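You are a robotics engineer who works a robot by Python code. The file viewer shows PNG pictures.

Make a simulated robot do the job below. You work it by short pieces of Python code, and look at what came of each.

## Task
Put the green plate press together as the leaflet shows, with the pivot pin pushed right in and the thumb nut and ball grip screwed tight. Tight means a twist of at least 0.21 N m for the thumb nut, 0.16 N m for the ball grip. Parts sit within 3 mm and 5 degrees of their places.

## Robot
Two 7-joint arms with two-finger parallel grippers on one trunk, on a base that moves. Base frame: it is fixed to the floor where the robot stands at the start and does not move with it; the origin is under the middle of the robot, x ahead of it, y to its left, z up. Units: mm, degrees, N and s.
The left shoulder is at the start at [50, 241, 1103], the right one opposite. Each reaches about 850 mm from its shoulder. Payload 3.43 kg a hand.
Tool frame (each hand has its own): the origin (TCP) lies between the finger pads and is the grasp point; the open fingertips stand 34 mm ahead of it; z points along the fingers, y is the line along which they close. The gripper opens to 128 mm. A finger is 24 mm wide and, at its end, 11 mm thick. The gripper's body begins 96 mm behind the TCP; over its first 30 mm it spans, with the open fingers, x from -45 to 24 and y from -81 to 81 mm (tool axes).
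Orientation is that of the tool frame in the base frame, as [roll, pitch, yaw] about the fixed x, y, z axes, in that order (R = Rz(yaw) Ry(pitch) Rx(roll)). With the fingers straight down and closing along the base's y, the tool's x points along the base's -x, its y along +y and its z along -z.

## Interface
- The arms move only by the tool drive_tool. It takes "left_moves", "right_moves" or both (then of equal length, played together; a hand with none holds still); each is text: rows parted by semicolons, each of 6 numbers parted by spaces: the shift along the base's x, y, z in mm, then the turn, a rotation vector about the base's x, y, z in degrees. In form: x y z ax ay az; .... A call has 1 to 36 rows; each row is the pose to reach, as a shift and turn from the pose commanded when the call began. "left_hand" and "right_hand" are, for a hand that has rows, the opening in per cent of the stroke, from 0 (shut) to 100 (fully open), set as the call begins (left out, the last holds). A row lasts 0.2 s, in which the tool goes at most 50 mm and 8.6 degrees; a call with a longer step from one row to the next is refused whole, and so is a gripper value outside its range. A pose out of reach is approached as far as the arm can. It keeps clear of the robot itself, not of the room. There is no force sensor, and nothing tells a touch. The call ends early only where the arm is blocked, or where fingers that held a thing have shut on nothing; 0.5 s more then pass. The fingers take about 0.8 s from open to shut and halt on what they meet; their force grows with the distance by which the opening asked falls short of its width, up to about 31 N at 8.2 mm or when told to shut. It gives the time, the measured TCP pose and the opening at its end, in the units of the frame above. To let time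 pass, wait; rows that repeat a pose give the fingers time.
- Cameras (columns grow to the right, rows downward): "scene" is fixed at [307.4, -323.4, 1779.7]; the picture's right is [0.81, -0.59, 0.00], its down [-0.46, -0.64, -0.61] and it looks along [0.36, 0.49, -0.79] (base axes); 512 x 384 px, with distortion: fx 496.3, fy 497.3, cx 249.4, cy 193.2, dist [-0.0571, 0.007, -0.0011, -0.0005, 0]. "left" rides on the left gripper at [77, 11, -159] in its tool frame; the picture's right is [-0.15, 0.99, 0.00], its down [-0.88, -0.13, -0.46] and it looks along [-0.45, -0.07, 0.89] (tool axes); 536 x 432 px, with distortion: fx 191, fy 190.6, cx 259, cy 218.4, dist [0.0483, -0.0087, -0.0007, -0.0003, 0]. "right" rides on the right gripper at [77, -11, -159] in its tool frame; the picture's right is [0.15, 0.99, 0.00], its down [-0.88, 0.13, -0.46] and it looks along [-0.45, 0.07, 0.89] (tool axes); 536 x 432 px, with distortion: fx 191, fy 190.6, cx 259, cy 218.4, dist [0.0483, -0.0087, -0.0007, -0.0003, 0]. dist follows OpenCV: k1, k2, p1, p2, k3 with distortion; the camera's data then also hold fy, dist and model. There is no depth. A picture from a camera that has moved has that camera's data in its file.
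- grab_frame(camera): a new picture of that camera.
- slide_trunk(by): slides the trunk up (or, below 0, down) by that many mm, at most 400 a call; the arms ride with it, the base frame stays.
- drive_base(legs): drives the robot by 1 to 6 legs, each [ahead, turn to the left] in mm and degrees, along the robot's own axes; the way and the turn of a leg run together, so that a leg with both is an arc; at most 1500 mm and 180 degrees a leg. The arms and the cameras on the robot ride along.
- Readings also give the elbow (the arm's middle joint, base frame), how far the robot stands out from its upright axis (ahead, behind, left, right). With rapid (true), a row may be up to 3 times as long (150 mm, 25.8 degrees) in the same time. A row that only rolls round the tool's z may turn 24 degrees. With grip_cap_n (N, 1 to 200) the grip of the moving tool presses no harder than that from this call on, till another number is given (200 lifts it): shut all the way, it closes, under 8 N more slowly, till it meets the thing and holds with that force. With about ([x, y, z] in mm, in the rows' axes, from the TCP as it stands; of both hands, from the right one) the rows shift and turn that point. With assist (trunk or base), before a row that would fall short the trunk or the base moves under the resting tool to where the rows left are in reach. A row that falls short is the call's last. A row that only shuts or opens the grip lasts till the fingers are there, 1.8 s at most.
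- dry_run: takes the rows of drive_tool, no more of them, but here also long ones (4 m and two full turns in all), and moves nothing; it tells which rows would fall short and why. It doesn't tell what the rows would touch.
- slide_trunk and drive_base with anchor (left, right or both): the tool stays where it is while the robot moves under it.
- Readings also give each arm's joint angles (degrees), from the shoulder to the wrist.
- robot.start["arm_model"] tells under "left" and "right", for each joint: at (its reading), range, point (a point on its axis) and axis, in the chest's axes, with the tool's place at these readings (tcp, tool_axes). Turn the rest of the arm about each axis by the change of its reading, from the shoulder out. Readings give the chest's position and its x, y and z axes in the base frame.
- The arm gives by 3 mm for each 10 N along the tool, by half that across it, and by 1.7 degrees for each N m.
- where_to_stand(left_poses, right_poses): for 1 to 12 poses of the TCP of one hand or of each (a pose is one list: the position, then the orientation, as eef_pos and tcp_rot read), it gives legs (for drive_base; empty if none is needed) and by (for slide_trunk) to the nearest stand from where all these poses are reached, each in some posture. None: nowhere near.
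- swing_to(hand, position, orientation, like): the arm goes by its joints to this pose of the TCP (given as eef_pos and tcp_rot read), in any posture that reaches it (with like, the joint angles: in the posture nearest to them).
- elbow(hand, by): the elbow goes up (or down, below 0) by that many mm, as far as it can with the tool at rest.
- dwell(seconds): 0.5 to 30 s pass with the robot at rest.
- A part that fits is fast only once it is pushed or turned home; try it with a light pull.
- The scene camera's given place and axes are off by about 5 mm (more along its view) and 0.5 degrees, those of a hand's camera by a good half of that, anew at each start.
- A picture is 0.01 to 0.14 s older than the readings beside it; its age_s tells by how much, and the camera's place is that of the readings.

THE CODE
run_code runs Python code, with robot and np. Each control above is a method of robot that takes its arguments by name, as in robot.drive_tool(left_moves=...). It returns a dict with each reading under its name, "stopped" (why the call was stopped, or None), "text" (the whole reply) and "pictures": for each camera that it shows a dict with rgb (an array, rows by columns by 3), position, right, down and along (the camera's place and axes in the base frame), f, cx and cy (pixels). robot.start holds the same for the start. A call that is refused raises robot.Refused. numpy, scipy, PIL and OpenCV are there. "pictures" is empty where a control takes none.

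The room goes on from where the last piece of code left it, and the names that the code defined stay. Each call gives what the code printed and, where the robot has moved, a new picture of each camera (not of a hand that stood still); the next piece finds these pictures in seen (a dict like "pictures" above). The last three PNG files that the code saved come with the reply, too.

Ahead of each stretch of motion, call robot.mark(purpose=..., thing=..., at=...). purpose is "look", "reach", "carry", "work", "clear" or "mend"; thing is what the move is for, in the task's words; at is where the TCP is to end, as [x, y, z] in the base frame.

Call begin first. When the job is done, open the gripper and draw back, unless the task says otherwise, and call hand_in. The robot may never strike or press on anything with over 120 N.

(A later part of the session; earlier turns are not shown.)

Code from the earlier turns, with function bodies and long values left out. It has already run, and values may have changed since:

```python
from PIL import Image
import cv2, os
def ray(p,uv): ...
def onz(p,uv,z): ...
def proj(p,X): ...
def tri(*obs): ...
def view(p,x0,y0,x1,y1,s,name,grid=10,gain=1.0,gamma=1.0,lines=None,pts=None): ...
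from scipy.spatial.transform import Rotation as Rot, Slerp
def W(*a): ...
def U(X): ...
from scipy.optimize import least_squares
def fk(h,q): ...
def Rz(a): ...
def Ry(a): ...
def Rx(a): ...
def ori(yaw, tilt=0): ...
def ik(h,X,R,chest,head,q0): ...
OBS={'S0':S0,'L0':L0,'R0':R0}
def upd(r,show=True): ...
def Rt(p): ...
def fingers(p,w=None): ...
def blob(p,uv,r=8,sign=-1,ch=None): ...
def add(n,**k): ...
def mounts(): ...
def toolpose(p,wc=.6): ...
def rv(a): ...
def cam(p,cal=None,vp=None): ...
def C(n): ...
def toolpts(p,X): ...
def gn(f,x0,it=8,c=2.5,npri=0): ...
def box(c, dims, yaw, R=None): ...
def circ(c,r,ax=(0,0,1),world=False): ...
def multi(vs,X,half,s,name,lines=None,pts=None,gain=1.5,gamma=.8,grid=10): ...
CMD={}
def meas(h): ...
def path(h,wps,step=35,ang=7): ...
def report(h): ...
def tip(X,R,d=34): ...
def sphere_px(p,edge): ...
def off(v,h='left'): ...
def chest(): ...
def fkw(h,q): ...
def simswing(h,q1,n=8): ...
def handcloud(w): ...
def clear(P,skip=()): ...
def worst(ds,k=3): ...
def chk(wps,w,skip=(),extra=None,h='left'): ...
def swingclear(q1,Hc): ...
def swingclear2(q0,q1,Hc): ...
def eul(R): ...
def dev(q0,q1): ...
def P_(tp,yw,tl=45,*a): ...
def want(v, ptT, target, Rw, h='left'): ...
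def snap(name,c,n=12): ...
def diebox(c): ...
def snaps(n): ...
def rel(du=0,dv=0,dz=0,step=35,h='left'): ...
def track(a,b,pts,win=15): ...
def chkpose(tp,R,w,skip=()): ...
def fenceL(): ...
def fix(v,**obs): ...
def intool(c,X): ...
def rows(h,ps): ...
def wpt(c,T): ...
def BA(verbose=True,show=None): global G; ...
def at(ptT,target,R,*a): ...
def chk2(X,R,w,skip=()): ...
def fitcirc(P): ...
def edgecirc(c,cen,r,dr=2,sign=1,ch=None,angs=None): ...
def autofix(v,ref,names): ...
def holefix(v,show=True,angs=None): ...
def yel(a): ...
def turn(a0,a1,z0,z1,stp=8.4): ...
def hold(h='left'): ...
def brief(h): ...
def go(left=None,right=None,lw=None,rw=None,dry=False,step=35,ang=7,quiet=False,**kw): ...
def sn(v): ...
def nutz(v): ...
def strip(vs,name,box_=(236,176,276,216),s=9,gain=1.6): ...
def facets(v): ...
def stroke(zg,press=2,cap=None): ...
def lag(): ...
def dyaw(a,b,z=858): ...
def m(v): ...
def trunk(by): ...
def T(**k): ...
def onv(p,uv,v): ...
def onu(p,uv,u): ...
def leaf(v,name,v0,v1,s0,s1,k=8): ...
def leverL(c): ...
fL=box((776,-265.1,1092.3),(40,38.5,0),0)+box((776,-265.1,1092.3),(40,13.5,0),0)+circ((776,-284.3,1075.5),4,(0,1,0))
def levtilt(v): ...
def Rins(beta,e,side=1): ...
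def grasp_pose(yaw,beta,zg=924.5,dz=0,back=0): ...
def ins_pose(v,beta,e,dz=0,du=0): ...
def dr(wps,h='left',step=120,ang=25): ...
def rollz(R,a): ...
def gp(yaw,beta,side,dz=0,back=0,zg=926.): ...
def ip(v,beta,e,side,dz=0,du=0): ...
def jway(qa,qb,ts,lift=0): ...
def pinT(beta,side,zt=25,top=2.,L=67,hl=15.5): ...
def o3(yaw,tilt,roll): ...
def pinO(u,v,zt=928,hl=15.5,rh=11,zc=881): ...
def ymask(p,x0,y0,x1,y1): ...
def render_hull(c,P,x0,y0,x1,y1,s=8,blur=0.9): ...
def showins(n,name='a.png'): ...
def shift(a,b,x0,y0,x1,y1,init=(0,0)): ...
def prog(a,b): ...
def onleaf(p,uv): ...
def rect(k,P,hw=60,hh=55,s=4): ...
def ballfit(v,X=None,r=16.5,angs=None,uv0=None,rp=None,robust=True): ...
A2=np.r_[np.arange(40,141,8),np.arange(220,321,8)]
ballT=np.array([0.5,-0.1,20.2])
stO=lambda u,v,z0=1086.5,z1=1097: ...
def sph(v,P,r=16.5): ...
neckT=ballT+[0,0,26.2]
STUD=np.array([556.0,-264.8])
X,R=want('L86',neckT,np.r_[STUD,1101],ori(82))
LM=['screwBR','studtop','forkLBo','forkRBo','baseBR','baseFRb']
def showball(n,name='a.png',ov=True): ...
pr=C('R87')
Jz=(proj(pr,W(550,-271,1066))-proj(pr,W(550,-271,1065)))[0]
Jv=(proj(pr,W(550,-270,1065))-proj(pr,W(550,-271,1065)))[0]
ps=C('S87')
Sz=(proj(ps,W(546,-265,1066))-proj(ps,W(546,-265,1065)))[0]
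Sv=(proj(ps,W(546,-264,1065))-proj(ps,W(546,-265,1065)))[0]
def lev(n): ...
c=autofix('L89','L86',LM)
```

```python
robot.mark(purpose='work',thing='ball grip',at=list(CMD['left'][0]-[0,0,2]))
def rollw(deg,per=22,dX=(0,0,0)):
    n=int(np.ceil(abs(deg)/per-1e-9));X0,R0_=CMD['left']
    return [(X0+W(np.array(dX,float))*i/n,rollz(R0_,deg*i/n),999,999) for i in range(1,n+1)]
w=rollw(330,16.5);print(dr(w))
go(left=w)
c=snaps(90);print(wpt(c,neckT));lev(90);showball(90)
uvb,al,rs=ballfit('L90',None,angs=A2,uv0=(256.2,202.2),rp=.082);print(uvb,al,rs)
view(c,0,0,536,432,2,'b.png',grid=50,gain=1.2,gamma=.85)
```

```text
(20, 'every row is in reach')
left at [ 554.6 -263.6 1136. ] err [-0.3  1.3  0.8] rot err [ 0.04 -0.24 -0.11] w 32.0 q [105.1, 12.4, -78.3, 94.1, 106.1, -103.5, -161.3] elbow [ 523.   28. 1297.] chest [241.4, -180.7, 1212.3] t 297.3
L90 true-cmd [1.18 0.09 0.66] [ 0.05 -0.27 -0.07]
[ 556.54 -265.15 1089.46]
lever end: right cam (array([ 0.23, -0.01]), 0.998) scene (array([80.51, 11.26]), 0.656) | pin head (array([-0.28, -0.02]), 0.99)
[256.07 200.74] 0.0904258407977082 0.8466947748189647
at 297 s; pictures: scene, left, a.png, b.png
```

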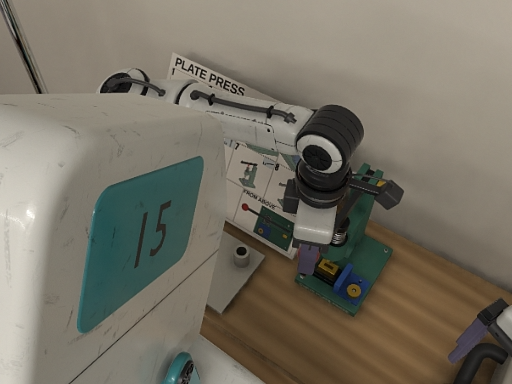

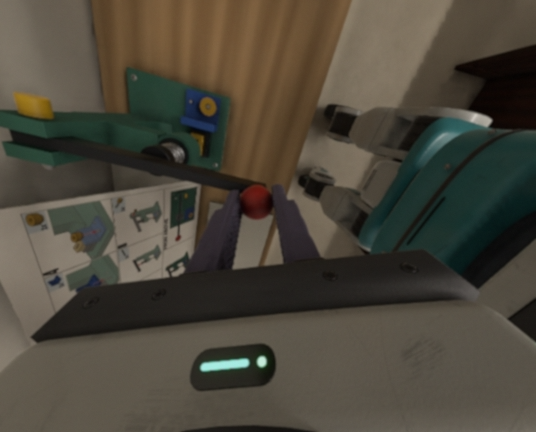

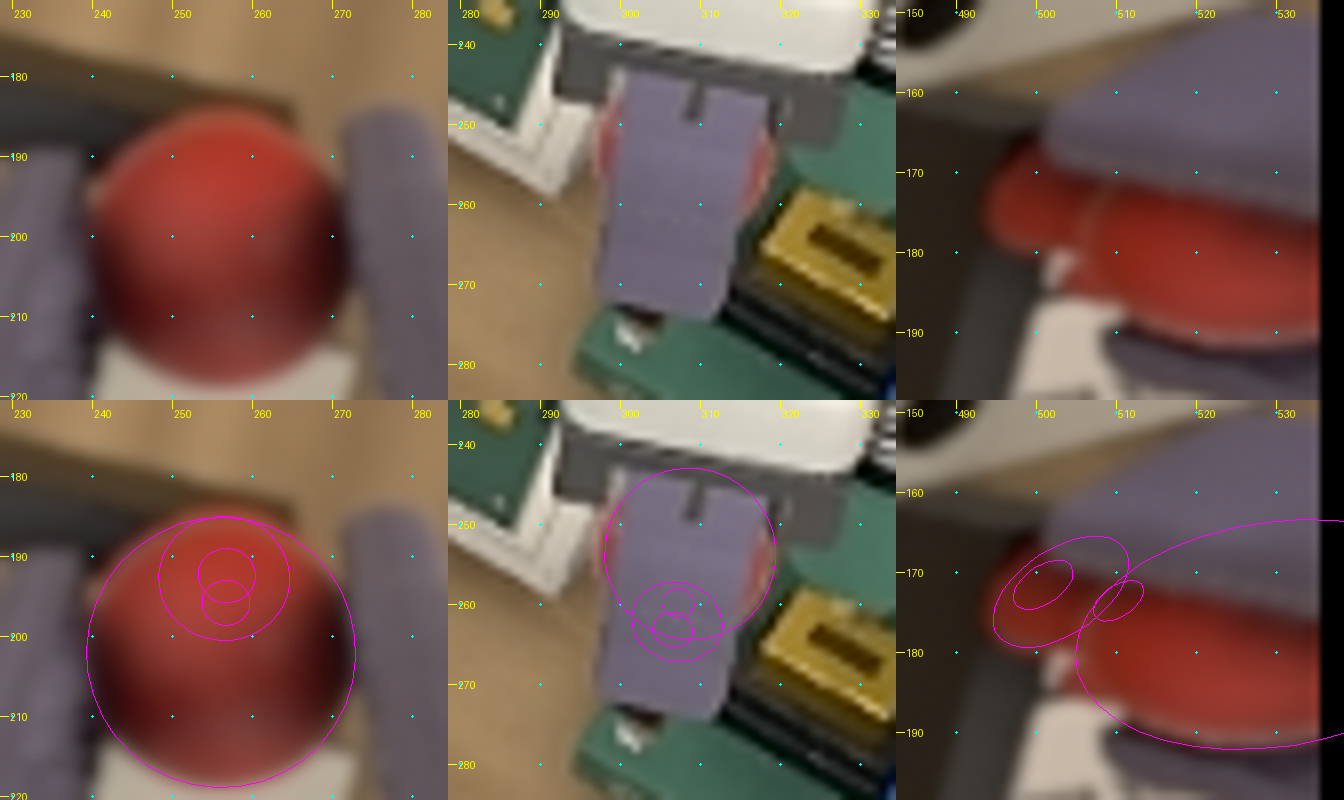

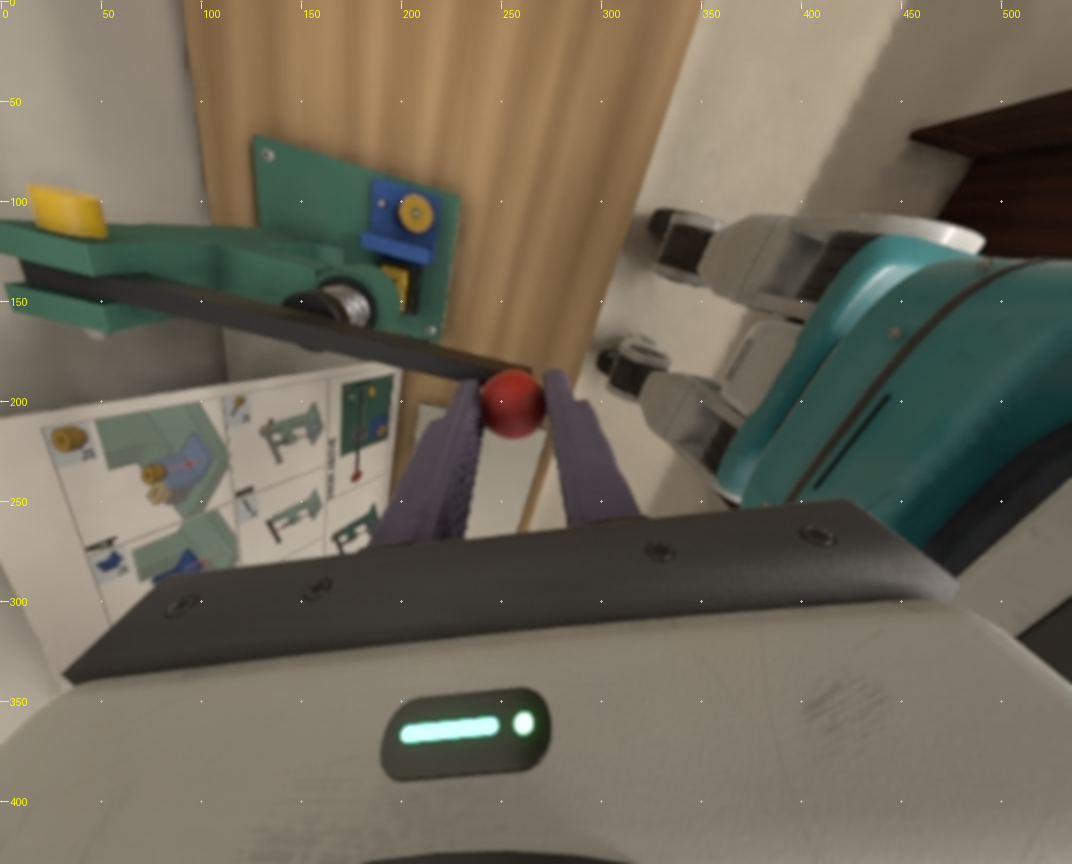

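```python
go(left=[hold()],lw=44,quiet=True)
go(left=rollw(-330,22))
c=snaps(91);c=autofix('L91','L86',LM);print(wpt(c,neckT));lev(91)
A3=np.r_[np.arange(-20,201,8)]
def ballnow(n):
    c=C('L%s'%n);uvb,al,rs=ballfit('L%s'%n,None,angs=A3,uv0=(256.2,202.2),rp=.082);return uvb,al,rs
uvb,al,rs=ballnow(91);print(uvb,al,rs,onv(c,uvb,-264.8),intool(c,W(onv(c,uvb,-264.8))))
def rstrip(ns,name='a.png'):
    ims=[]
    for n in ns:
        view(C('R%s'%n),486,155,536,195,8,'/tmp/t.bmp',gain=1.8,gamma=.8,grid=10);a=np.array(Image.open('/tmp/t.bmp'))
        view(C('L%s'%n),231,175,281,225,8,'/tmp/t.bmp',gain=1.5,gamma=.8,grid=10);ims.append(np.vstack([a,np.array(Image.open('/tmp/t.bmp'))]))
    Image.fromarray(np.hstack(ims)).save(name)
rstrip([88,89,91])
def neckedge(n):
    a=OBS['R%s'%n]['rgb'].astype(float);red=(a[173:177,486:503,0]-a[173:177,486:503,1]).mean(0);lo,hi=red[:3].mean(),red[-4:].mean()
    return round(502.5-((red-lo)/(hi-lo)).sum(),2)
print([(n,neckedge(n),shift('R85','R%s'%n,468,150,488,185)[0]) for n in(88,89,90,91)])
```

```text
err [-0.3  1.2  0.9] rot [ 0.04 -0.24 -0.11] w 44.4 j7 -161.3 t 298.0
left at [ 556.  -264.3 1134. ] err [ 1.1  0.6 -1.2] rot err [0.19 0.11 0.49] w 44.4 q [141.3, 5.9, -121.3, 93.8, 142.8, -72.3, 147.8] elbow [ 426.   -3. 1448.] chest [241.1, -180.8, 1211.8] t 301.5
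L91 true-cmd [ 0.92 -0.64  0.18] [0.09 0.11 0.47]
L91 fix [0.26 0.69 0.36] [ 0.03  0.01 -0.06] res [-0.   0.1  0.1 -0.   0.2  0.1 -0.1  0.2 -0.   0.1 -0.3 -0.2]
[ 556.02 -265.26 1089.34]
lever end: right cam (array([0.28, 0.1 ]), 0.995) scene None | pin head (array([-0.4 , -0.07]), 0.993)
[256.16 203.07] 0.08236965577426042 0.6023361876750505 [ 556.25 -264.8  1116.35] [-0.03 -0.19 19.39]
[(88, np.float64(495.25), array([ 0.3 , -0.04])), (89, np.float64(494.37), array([-0.12,  0.04])), (90, np.float64(494.06), array([ 0.26, -0.  ])), (91, np.float64(494.3), array([0.26, 0.09]))]
at 301 s; pictures: scene, left, a.png
```

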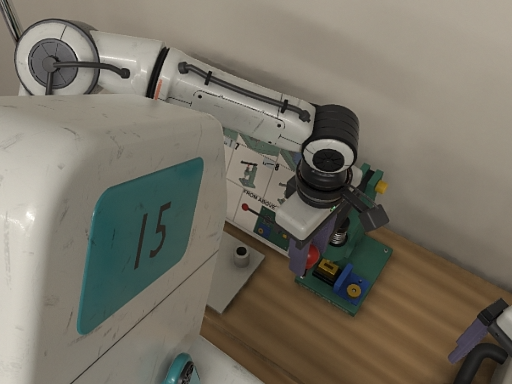

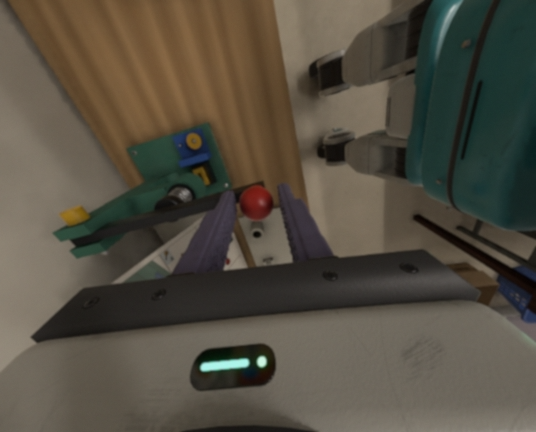

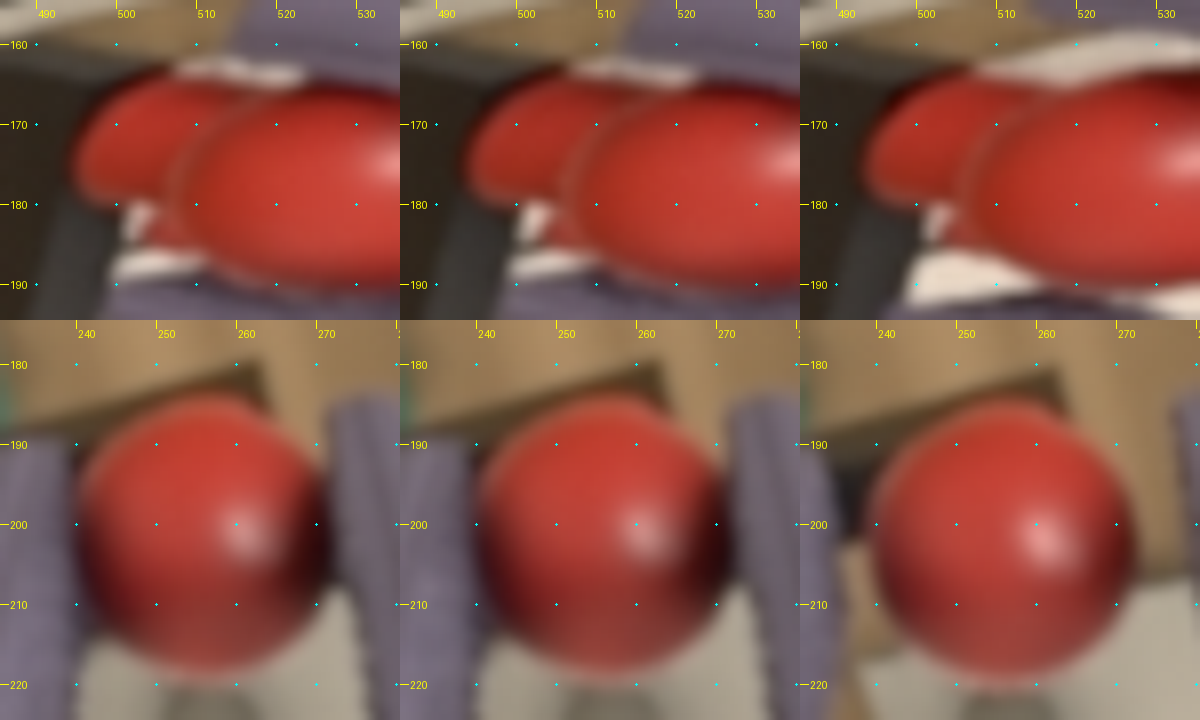

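```python
def yawdiff(a,b):
    # rotation of the hand about its z between two hand pictures, from the far background
    A,Bq=OBS[a],OBS[b];g=lambda p:np.clip(p['rgb'].mean(2)*110/np.median(p['rgb'][:250].mean(2)),0,255).astype(np.uint8)
    m=np.zeros((432,536),np.uint8);m[8:245,8:528]=255;m[175:,175:340]=0
    p0=cv2.goodFeaturesToTrack(g(A),150,.02,8,mask=m);p1,st,er=cv2.calcOpticalFlowPyrLK(g(A),g(Bq),p0,None,winSize=(15,15),maxLevel=2,criteria=(3,50,.001))
    ca=C(a);k=st[:,0]>0;D0=np.array([ca['Rt'].T@ray(ca,x)[1] for x in p0[k,0]]);D1=np.array([ca['Rt'].T@ray(ca,x)[1] for x in p1[k,0]])
    camT=intool(ca,ca['position']);P=camT+D0*(600/np.maximum(D0[:,2:3],.5))
    def f(x):
        Q=(P-x[3:])@Rot.from_rotvec(x[:3],degrees=True).as_matrix()-camT;Q/=np.linalg.norm(Q,axis=1)[:,None];return np.r_[(Q-D1).ravel()*190,x[3:]*.3]
    s=least_squares(f,np.zeros(6),loss='soft_l1',f_scale=.1);return s.x.round(2)
def stroke(n,deg=330,pre=1.3,cap=15):
    go(left=[hold()],lw=0,grip_cap_n=cap,quiet=True)
    X0,R0_=CMD['left'];X1=X0-[0,0,pre];k=int(np.ceil((deg-8)/21.5))
    w=[(X1,rollz(R0_,8),999,999)]+[(X1,rollz(R0_,8+(deg-8)*i/k),999,999) for i in range(1,k+1)]
    m,t=dr(w);assert 'every row' in t,t
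    go(left=w);c=snaps(n);print('neck edge',neckedge(n),shift('R85','R%s'%n,468,150,488,185)[0],'lag',lag())
stroke(92)
rstrip([90,91,92])
```

```text
err [ 1.3  0.6 -1.1] rot [-0.02  0.04 -0.21] w 32.4 j7 147.5 t 302.4
left at [ 555.6 -265.1 1134. ] err [ 0.6 -0.2  0.1] rot err [ 0.07 -0.33 -0.11] w 32.4 q [103.9, 12.2, -77.2, 94.2, 105.1, -104.3, -161.0] elbow [ 524.   24. 1290.] chest [241.3, -180.7, 1211.9] t 306.0
L92 true-cmd [ 1.99 -0.98  0.88] [ 0.02 -0.21 -0.06]
neck edge 492.44 [0.14 0.02] lag -0.11400624811630128
at 306 s; pictures: scene, left, a.png
```

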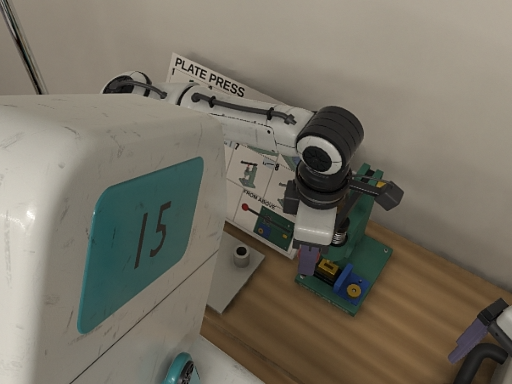

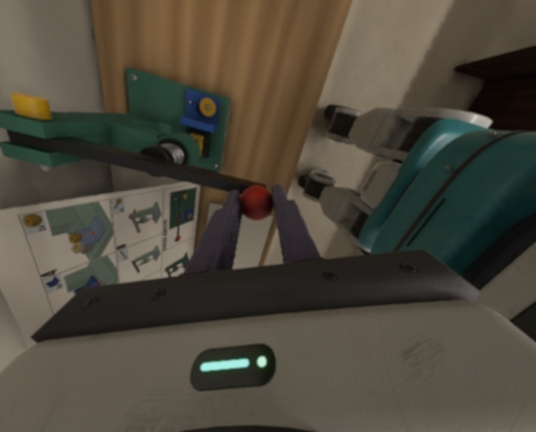

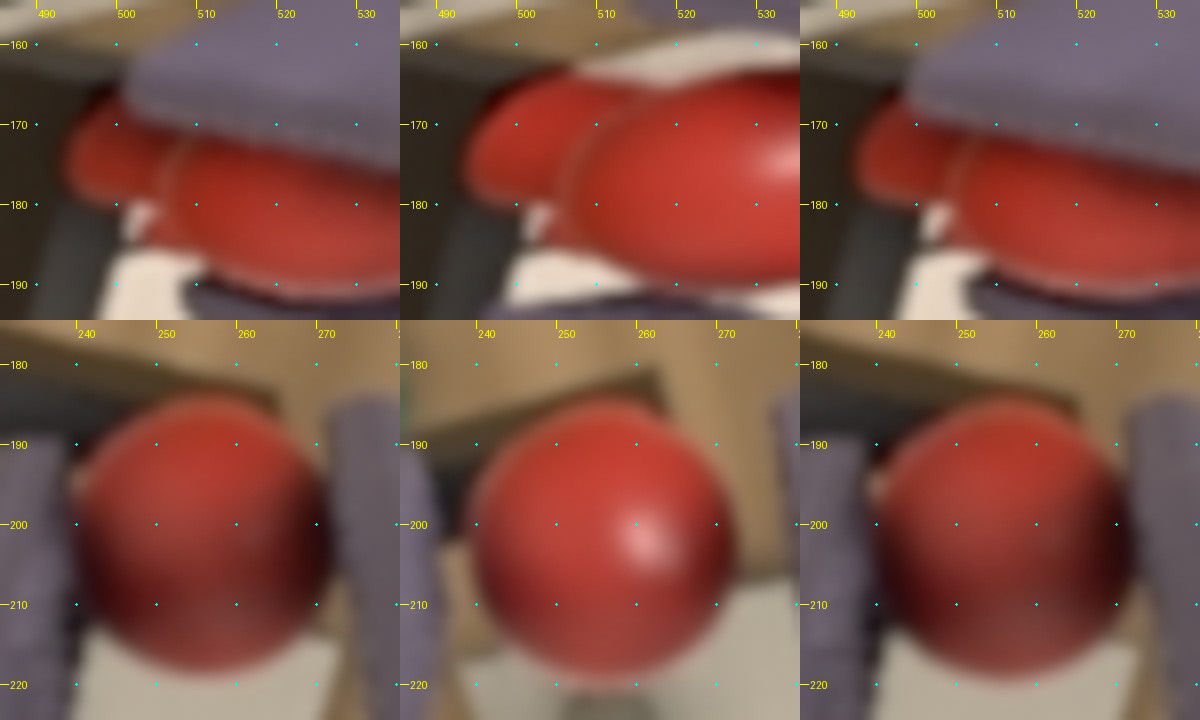

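```python
def windback(n,deg=330):
    go(left=[hold()],lw=44,quiet=True);snap('L%do'%n,'left');print('spring-back on opening',yawdiff('L%d'%(n-1),'L%do'%n))
    w=rollw(-deg,22);m,t=dr(w);assert 'every row' in t,t
    go(left=w,quiet=True);c=snaps(n)
    uvb,al,rs=ballnow(n);print('ball px',uvb,'neck edge',neckedge(n),shift('R85','R%s'%n,468,150,488,185)[0]);return uvb
uvb=windback(93)
assert np.abs(uvb-[256.2,202.7]).max()<1.5
stroke(94)
rstrip([91,93,94])
```

```text
err [ 0.6 -0.3  0.1] rot [ 0.07 -0.33 -0.11] w 44.1 j7 -161.0 t 306.8
spring-back on opening [-0.   -0.01  0.12  0.06  0.14  0.23]
  err [ 1.  -0.7  0.3] rot [ 0.15 -0.18  0.29] w 44.1 j7 148.7 t 310.2
L93 true-cmd [ 1.69 -1.48  0.56] [ 0.18 -0.15  0.29]
ball px [256.49 203.31] neck edge 493.22 [0.27 0.12]
  err [0.7 0.1 0.3] rot [ 0.08  0.03 -0.11] w 32.0 j7 148.4 t 311.5
left at [ 555.  -265.2 1133. ] err [ 0.1 -0.3  0.4] rot err [ 0.37 -0.   -0.21] w 31.9 q [103.8, 11.8, -77.1, 93.8, 105.0, -104.7, -161.0] elbow [ 522.   20. 1291.] chest [241.0, -181.5, 1212.5] t 315.2
L94 true-cmd [ 0.65 -1.13  1.22] [ 0.33  0.01 -0.09]
neck edge 489.96 [-0.28  0.12] lag -0.2143938553741418
at 315 s; pictures: scene, a.png
```

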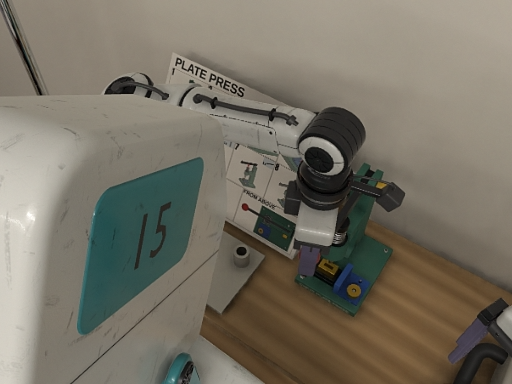

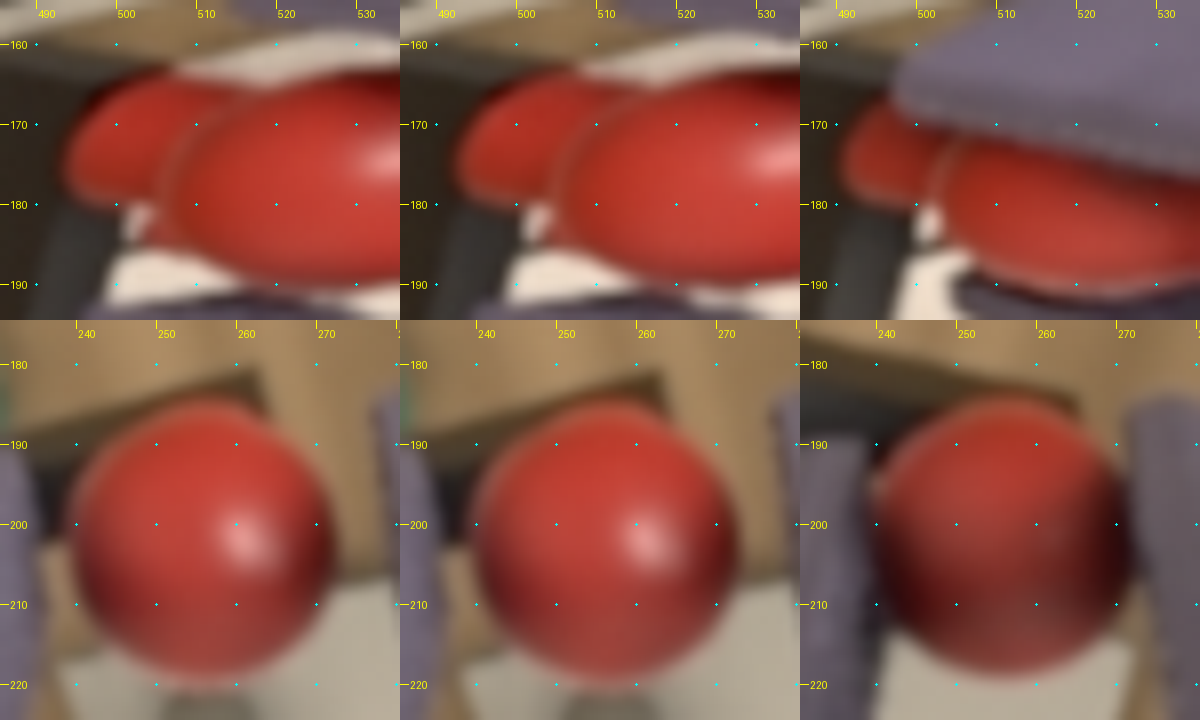

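```python
uvb=windback(95)
assert np.abs(uvb-[256.2,202.7]).max()<1.5
go(left=[hold()],lw=0,grip_cap_n=15,quiet=True)
X0,R0_=CMD['left'];X1=X0-[0,0,0.8];done=0
for i,seg in enumerate([(8,29,50,71),(92,114,135),(157,178,200),(222,243,265),(287,308,330)]):
    go(left=[(X1,rollz(R0_,a),999,999) for a in seg],quiet=True);done=seg[-1]
    if lag()>0.38: break
print('turned',done);c=snaps(96);print('neck edge',neckedge(96),shift('R85','R96',468,150,488,185)[0],'lag',lag())
rstrip([93,95,96])
```

```text
err [ 0.2 -0.4  0.4] rot [ 0.37 -0.   -0.01] w 43.6 j7 -161.0 t 315.9
spring-back on opening [-0.03  0.11 -0.01 -0.26 -0.15 -0.19]
  err [1.5 0.7 0.3] rot [0.08 0.03 0.09] w 43.6 j7 147.8 t 319.5
L95 true-cmd [ 2.  -0.3  1.2] [ 0.1 -0.   0.1]
ball px [256.61 202.16] neck edge 491.05 [-0.29  0.04]
  err [0.9 0.6 0.7] rot [0.18 0.01 0.19] w 32.7 j7 148.0 t 320.4
  err [ 0.2 -0.2  1.5] rot [ 0.02 -0.35  0.19] w 32.6 j7 86.5 t 321.7
  err [0.2 0.1 1.6] rot [ 0.08 -0.22 -0.01] w 32.6 j7 27.4 t 322.8
  err [-0.1 -0.2  1.4] rot [-0.26 -0.05 -0.31] w 32.6 j7 -34.5 t 323.8
  err [ 0.2 -0.   1.1] rot [ 0.08  0.14 -0.01] w 32.6 j7 -97.3 t 324.9
  err [0.4 0.2 1.1] rot [ 0.35 -0.22 -0.11] w 32.6 j7 -160.8 t 325.8
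turned 330
L96 true-cmd [ 0.79 -0.39  0.75] [ 0.31 -0.15 -0.03]
neck edge 489.52 [-0.   -0.08] lag -0.11489208573788984
at 326 s; pictures: scene, a.png
```

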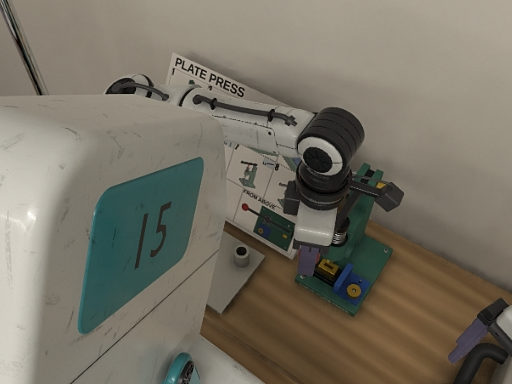

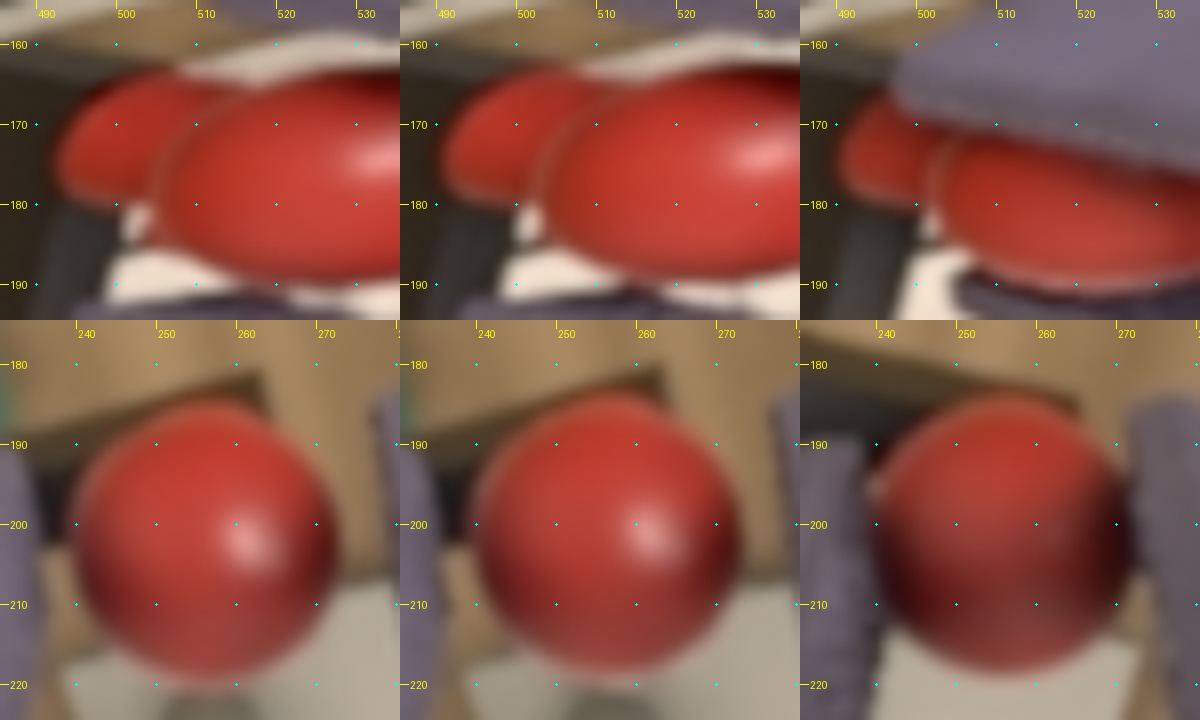

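```python
uvb=windback(97)
assert np.abs(uvb-[256.2,202.7]).max()<1.5
go(left=[hold()],lw=0,grip_cap_n=15,quiet=True)
X0,R0_=CMD['left'];X1=X0-[0,0,0.4];done=0
base=[.19,-.01,-.31,-.01,-.11]
for i,seg in enumerate([(8,29,50,71),(92,114,135),(157,178,200),(222,243,265),(287,308,330)]):
    go(left=[(X1,rollz(R0_,a),999,999) for a in seg],quiet=True);done=seg[-1]
    if lag()-base[i]>0.38: break
print('turned',done);c=snaps(98);print('neck edge',neckedge(98),shift('R85','R98',468,150,488,185)[0],'lag',lag())
rstrip([95,97,98])
```

```text
err [ 0.4 -0.   1.1] rot [ 0.35 -0.22 -0.01] w 44.4 j7 -160.7 t 326.6
spring-back on opening [-0.    0.04 -0.06 -0.06  0.24 -0.05]
  err [1.3 1.4 1.2] rot [-0.01  0.14  0.19] w 44.4 j7 148.6 t 330.1
L97 true-cmd [ 1.96 -0.27  1.12] [-0.02  0.1   0.11]
ball px [256.38 203.16] neck edge 490.81 [0.14 0.08]
  err [1.2 1.5 1.2] rot [-0.01  0.14  0.19] w 32.5 j7 148.6 t 331.0
  err [1.4 0.6 2. ] rot [ 0.2  -0.22  0.09] w 32.3 j7 86.6 t 332.2
  err [-0.1  1.3 -1.7] rot [ 0.16 -0.16  0.59] w 32.3 j7 28.1 t 333.2
turned 135
L98 true-cmd [0.46 1.4  0.39] [ 0.19 -0.17  0.58]
neck edge 488.64 [ 0.74 -0.03] lag 0.5858315219105173
at 333 s; pictures: scene, left, a.png
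```

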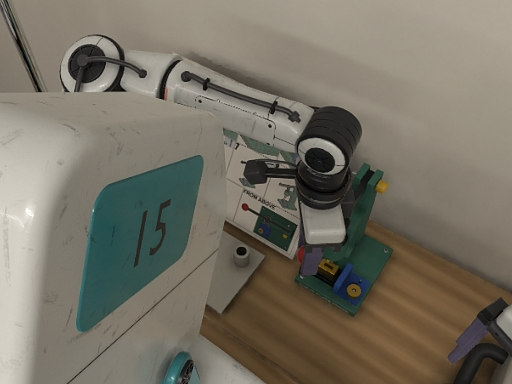

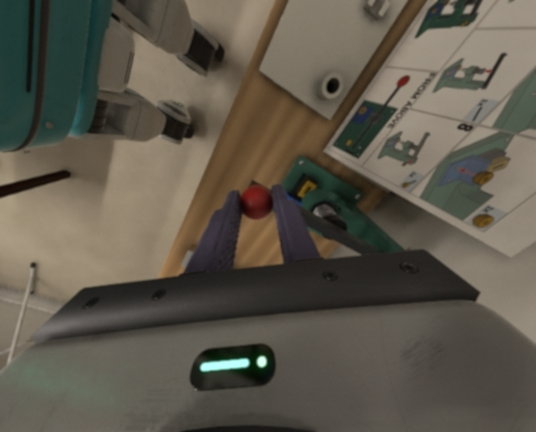

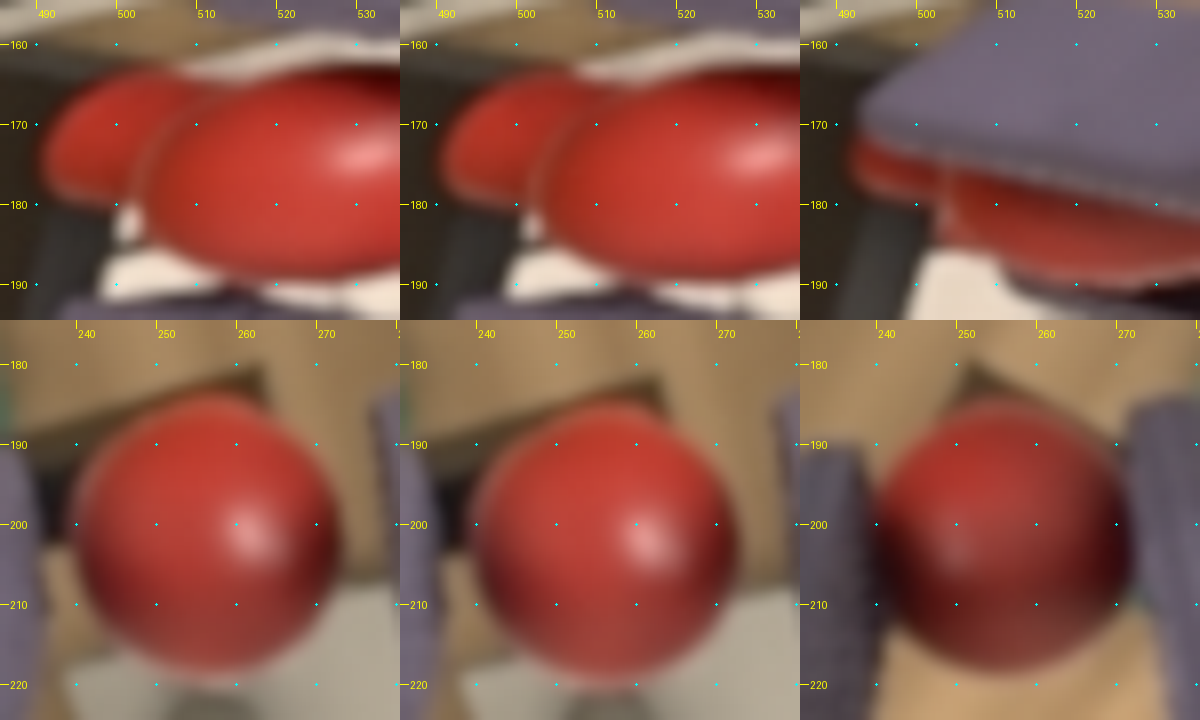

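```python
go(left=rollw(10,5),quiet=True);c=snaps(99);print('lag',lag())
if lag()>0.45:
    robot.mark(purpose='clear',thing='ball grip',at=list(W(500,-150,1230)))
    go(left=[hold()],lw=50,grip_cap_n=200,quiet=True);c=snaps(100);print('spring-back',yawdiff('L99','L100'),'lag',lag())
    rstrip([97,99,100]);lev(100)
```

```text
err [0.5 0.6 1.2] rot [-0.13  0.12  0.39] w 32.4 j7 18.4 t 334.0
L99 true-cmd [0.84 0.19 1.34] [-0.13  0.14  0.34]
lag 0.38623655850644256
at 334 s; pictures: scene, left
```

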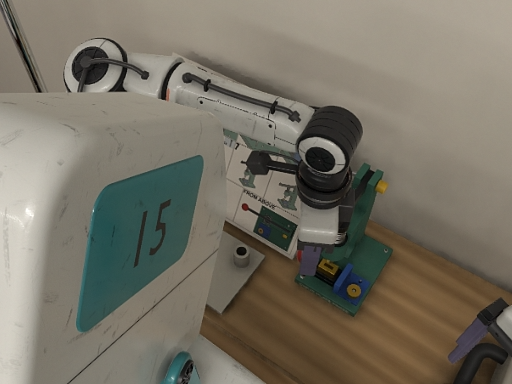

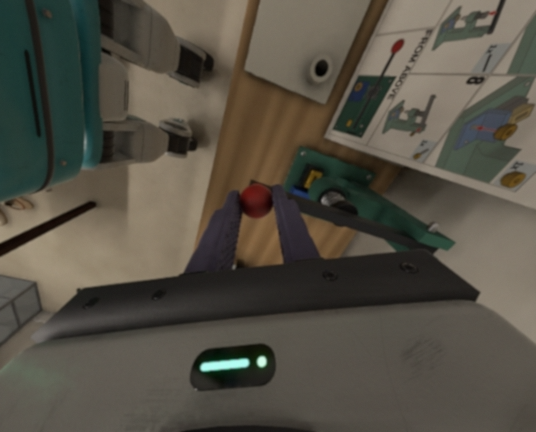

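```python
go(left=rollw(24,4),lw=0,grip_cap_n=23,quiet=True);c=snaps(100);print('lag',lag());lev(100)
rstrip([98,99,100])
```

```text
err [1.3 1.6 0. ] rot [-0.15  0.24  0.79] w 31.9 j7 -4.1 t 335.4
L100 true-cmd [1.35 1.11 0.62] [-0.16  0.28  0.74]
lag 0.7860222509301883
lever end: right cam (array([ 1.29, -0.1 ]), 0.94) scene (array([25.97, 19.31]), 0.618) | pin head (array([-0.39,  0.11]), 0.993)
at 335 s; pictures: scene, left, a.png
```

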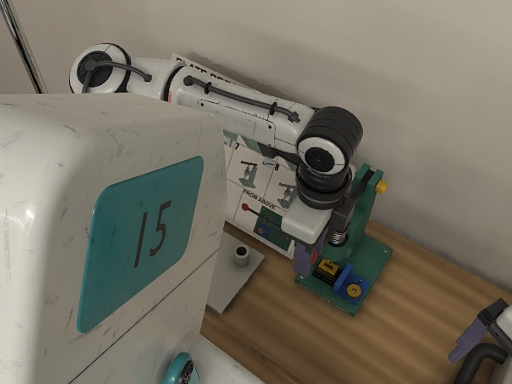

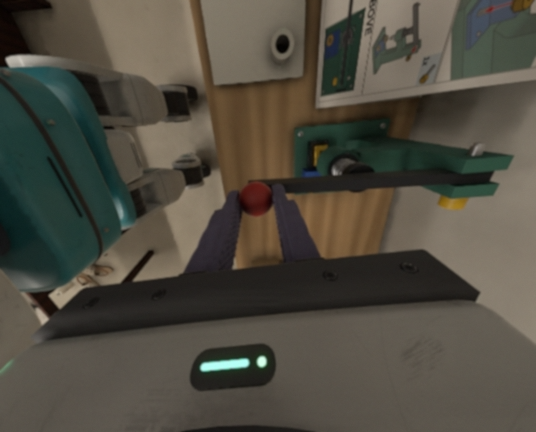

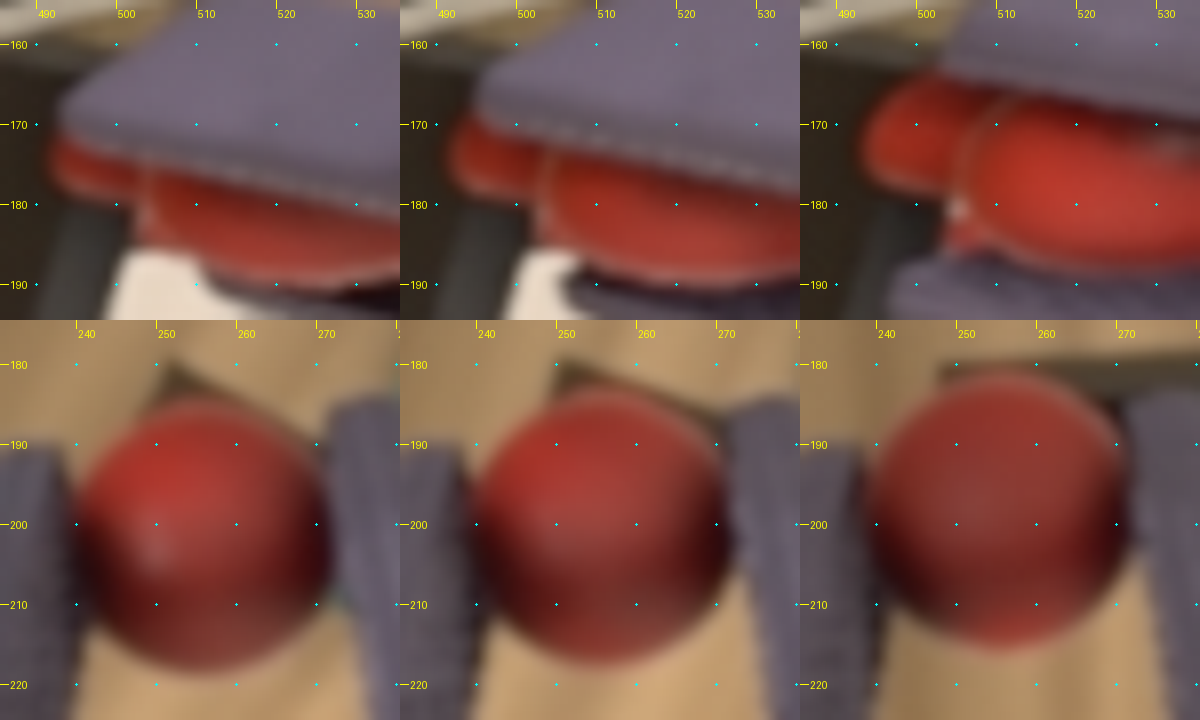

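```python
uvb,al,rs=ballfit('L100',None,angs=A2,uv0=(255.8,198.7),rp=.082);print(uvb,al,rs,U(onz(c,uvb,1112.5)),intool(c,onz(c,uvb,1112.5)))
levL=lambda dv=0,dz=0:[np.array([W(792,-265+s*6,1086.5),W(546,-265+s*6+dv,1086.5+dz)]) for s in(-1,1)]
def dense(L,n=20): return [np.array([l[0]+(l[-1]-l[0])*t for t in np.linspace(0,1,n)]) for l in L]
view(c,230,130,530,230,4.5,'a.png',gain=1.6,gamma=.8,grid=20,lines=dense(levL())+fL)
ims=[]
for k in('R85','R100'):
    view(C(k),420,150,536,310,5,'/tmp/t.bmp',gain=1.6,gamma=.8,grid=20);ims.append(np.array(Image.open('/tmp/t.bmp')))
Image.fromarray(np.hstack(ims)).save('b.png')
for n in (93,95,97,98,99,100): print(n,shift('R85','R%d'%n,470,195,484,215),shift('R85','R%d'%n,468,150,484,185),shift('S85','S%d'%n,338,196,358,212))
```

```text
[255.75 198.97] 0.08332284414030952 0.8389228609600694 [ 555.96 -259.6  1112.5 ] [ 4.22  0.05 19.51]
93 (array([0.05, 0.11]), 0.998) (array([0.27, 0.06]), 0.997) None
95 (array([-0.25,  0.  ]), 0.995) (array([-0.32,  0.01]), 0.994) None
97 (array([0.23, 0.05]), 0.998) (array([0.15, 0.03]), 0.996) None
98 (array([ 0.83, -0.25]), 0.994) (array([0.74, 0.02]), 0.976) None
99 (array([ 0.79, -0.27]), 0.995) (array([ 0.7 , -0.01]), 0.979) None
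100 (array([ 1.82, -0.51]), 0.993) (array([1.46, 0.02]), 0.913) None
at 335 s; pictures: a.png, b.png
```

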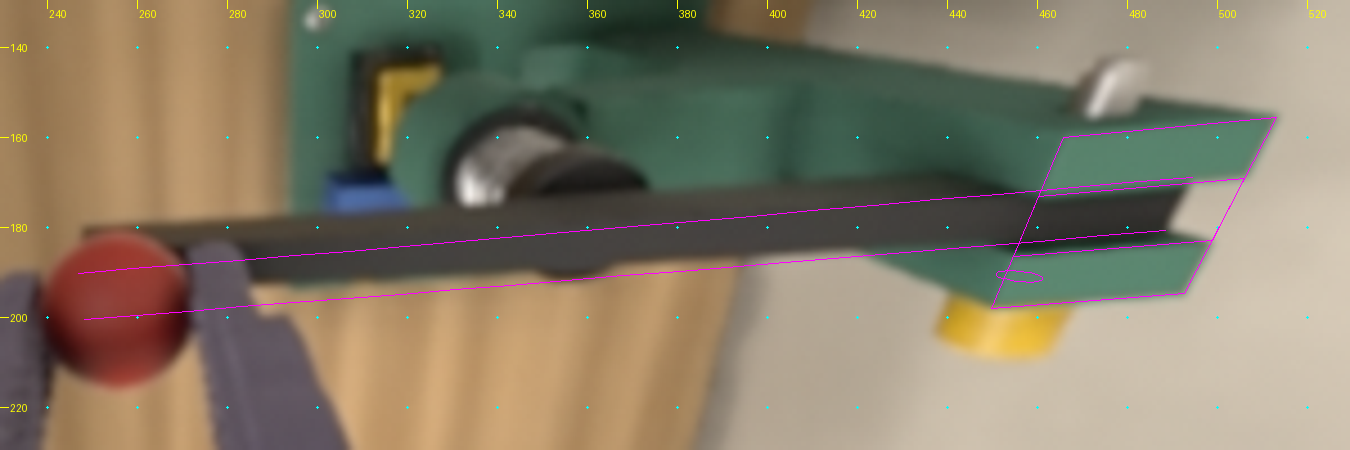

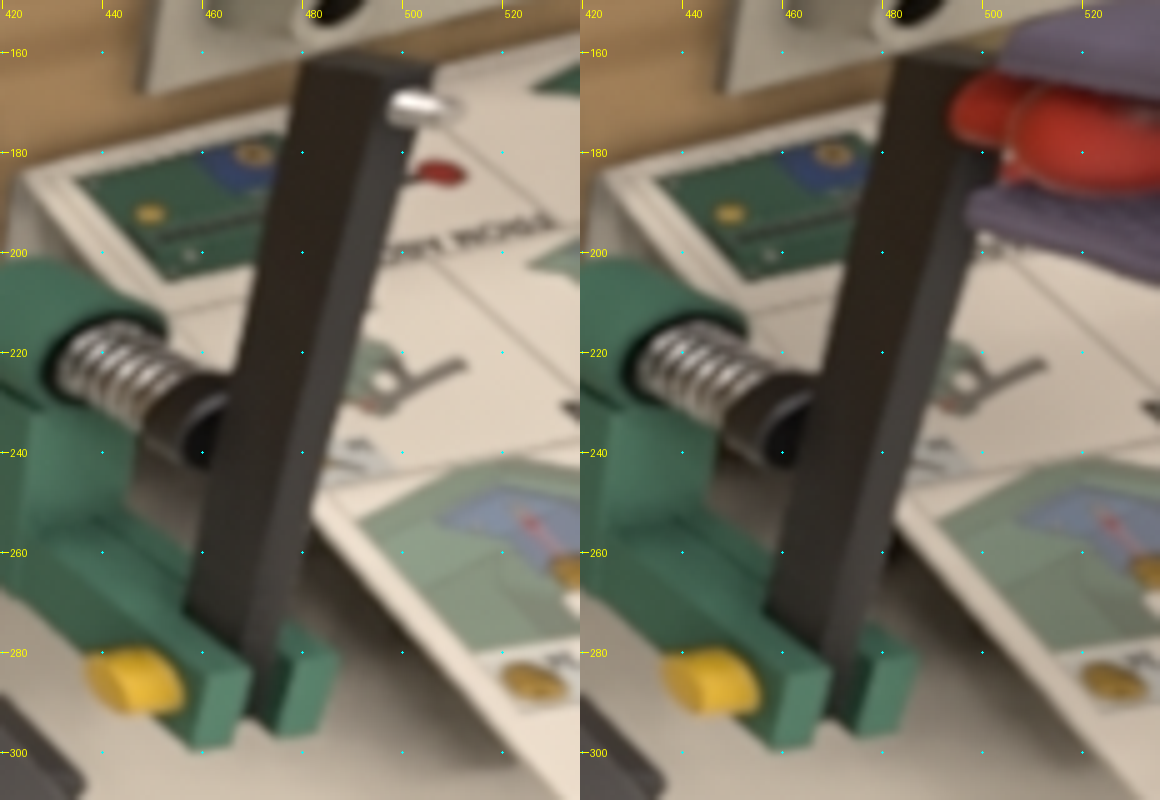

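```python
X0,R0_=CMD['left']
robot.mark(purpose='work',thing='lever with ball grip',at=list(X0+W(0,-4.8,0)))
go(left=[(X0+W(0,-0.8,0),rollz(R0_,-0.7)),(X0+W(0,-4.8,0),rollz(R0_,-1.7),1.4)],quiet=True)
c=snaps(101);print('lag',lag())
uvb,al,rs=ballfit('L101',None,angs=A2,uv0=(255.8,198.7),rp=.082);print(uvb,al,rs,U(onz(c,uvb,1112.5)),intool(c,onz(c,uvb,1112.5)))
view(c,230,130,530,230,4.5,'a.png',gain=1.6,gamma=.8,grid=20,lines=dense(levL())+fL)
for n in (100,101): print(n,shift('R85','R%d'%n,470,195,484,215),shift('R85','R%d'%n,468,150,484,185))
```

```text
err [1.1 0.8 0.1] rot [-0.05  0.14  0.09] w 32.0 j7 -2.8 t 336.4
L101 true-cmd [-0.03  1.41  0.75] [-0.07  0.18  0.06]
lag 0.08620707719245094
[255.65 198.89] 0.08324419768583942 0.9342217593949914 [ 554.43 -264.03 1112.5 ] [ 4.26 -0.05 19.65]
100 (array([ 1.82, -0.51]), 0.993) (array([1.46, 0.02]), 0.913)
101 (array([0.2 , 0.06]), 0.998) (array([0.12, 0.06]), 0.999)
at 336 s; pictures: scene, left, a.png
```

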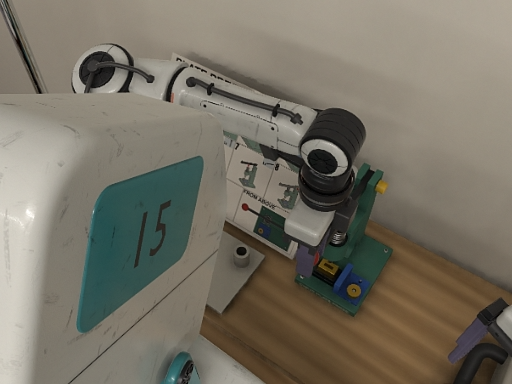

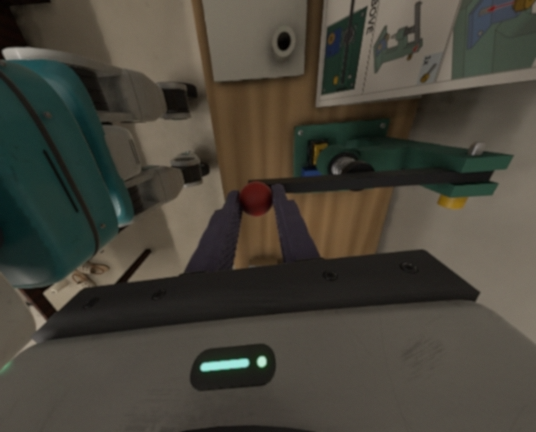

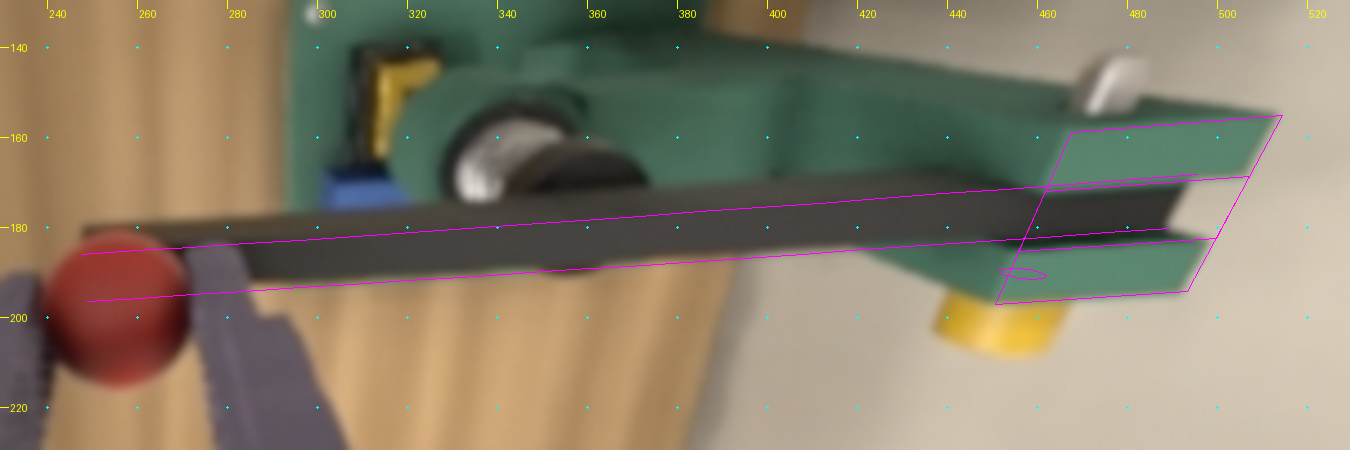

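```python
Xe=W(520,-150,1250)
robot.mark(purpose='clear',thing='ball grip',at=list(Xe))
go(left=[hold()],lw=60,grip_cap_n=200,quiet=True);snap('L101o','left')
w=[rel(0,0,50,25),(Xe,CMD['left'][1],35)];print(dr(w))
go(left=w,lw=100)
c=snaps(102)
view(c,0,0,536,432,2,'a.png',grid=50,gain=1.3,gamma=.85)
view(C('S102'),280,150,410,325,5.5,'/tmp/t.bmp',gain=1.3,gamma=.85,grid=0);a=np.array(Image.open('/tmp/t.bmp'))
view(C('R102'),350,140,536,315,5.5,'/tmp/t.bmp',gain=1.5,gamma=.8,grid=0);b=np.array(Image.open('/tmp/t.bmp'))
Image.fromarray(np.hstack([a,b])).save('b.png')
print(shift('R85','R102',470,195,484,215),shift('R85','R102',468,150,484,185),'pin head in scene',shift('S85','S102',372,175,392,197),'die',shift('S64','S102',315,255,342,280),'nut',shift('S64','S102',343,280,364,300))
```

```text
err [ 0.9 -0.2  1.8] rot [-0.15  0.14  0.09] w 60.2 j7 -2.9 t 337.2
(7, 'every row is in reach')
left at [ 520.4 -149.1 1248.8] err [ 0.4  0.9 -1.2] rot err [-0.34  0.02  0.09] w 100.3 q [128.5, 31.3, -85.2, 99.3, 128.1, -107.0, -8.2] elbow [ 445.  124. 1384.] chest [241.1, -182.0, 1214.9] t 339.1
L102 true-cmd [0.76 1.   0.4 ] [-0.32  0.09  0.03]
(array([-0.02, -0.04]), 0.999) (array([-0.08,  0.03]), 0.998) pin head in scene (array([ 0.3 , -0.19]), 0.988) die (array([0.07, 0.04]), 0.946) nut (array([-0.  , -0.03]), 0.999)
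at 339 s; pictures: scene, left, a.png, b.png
```

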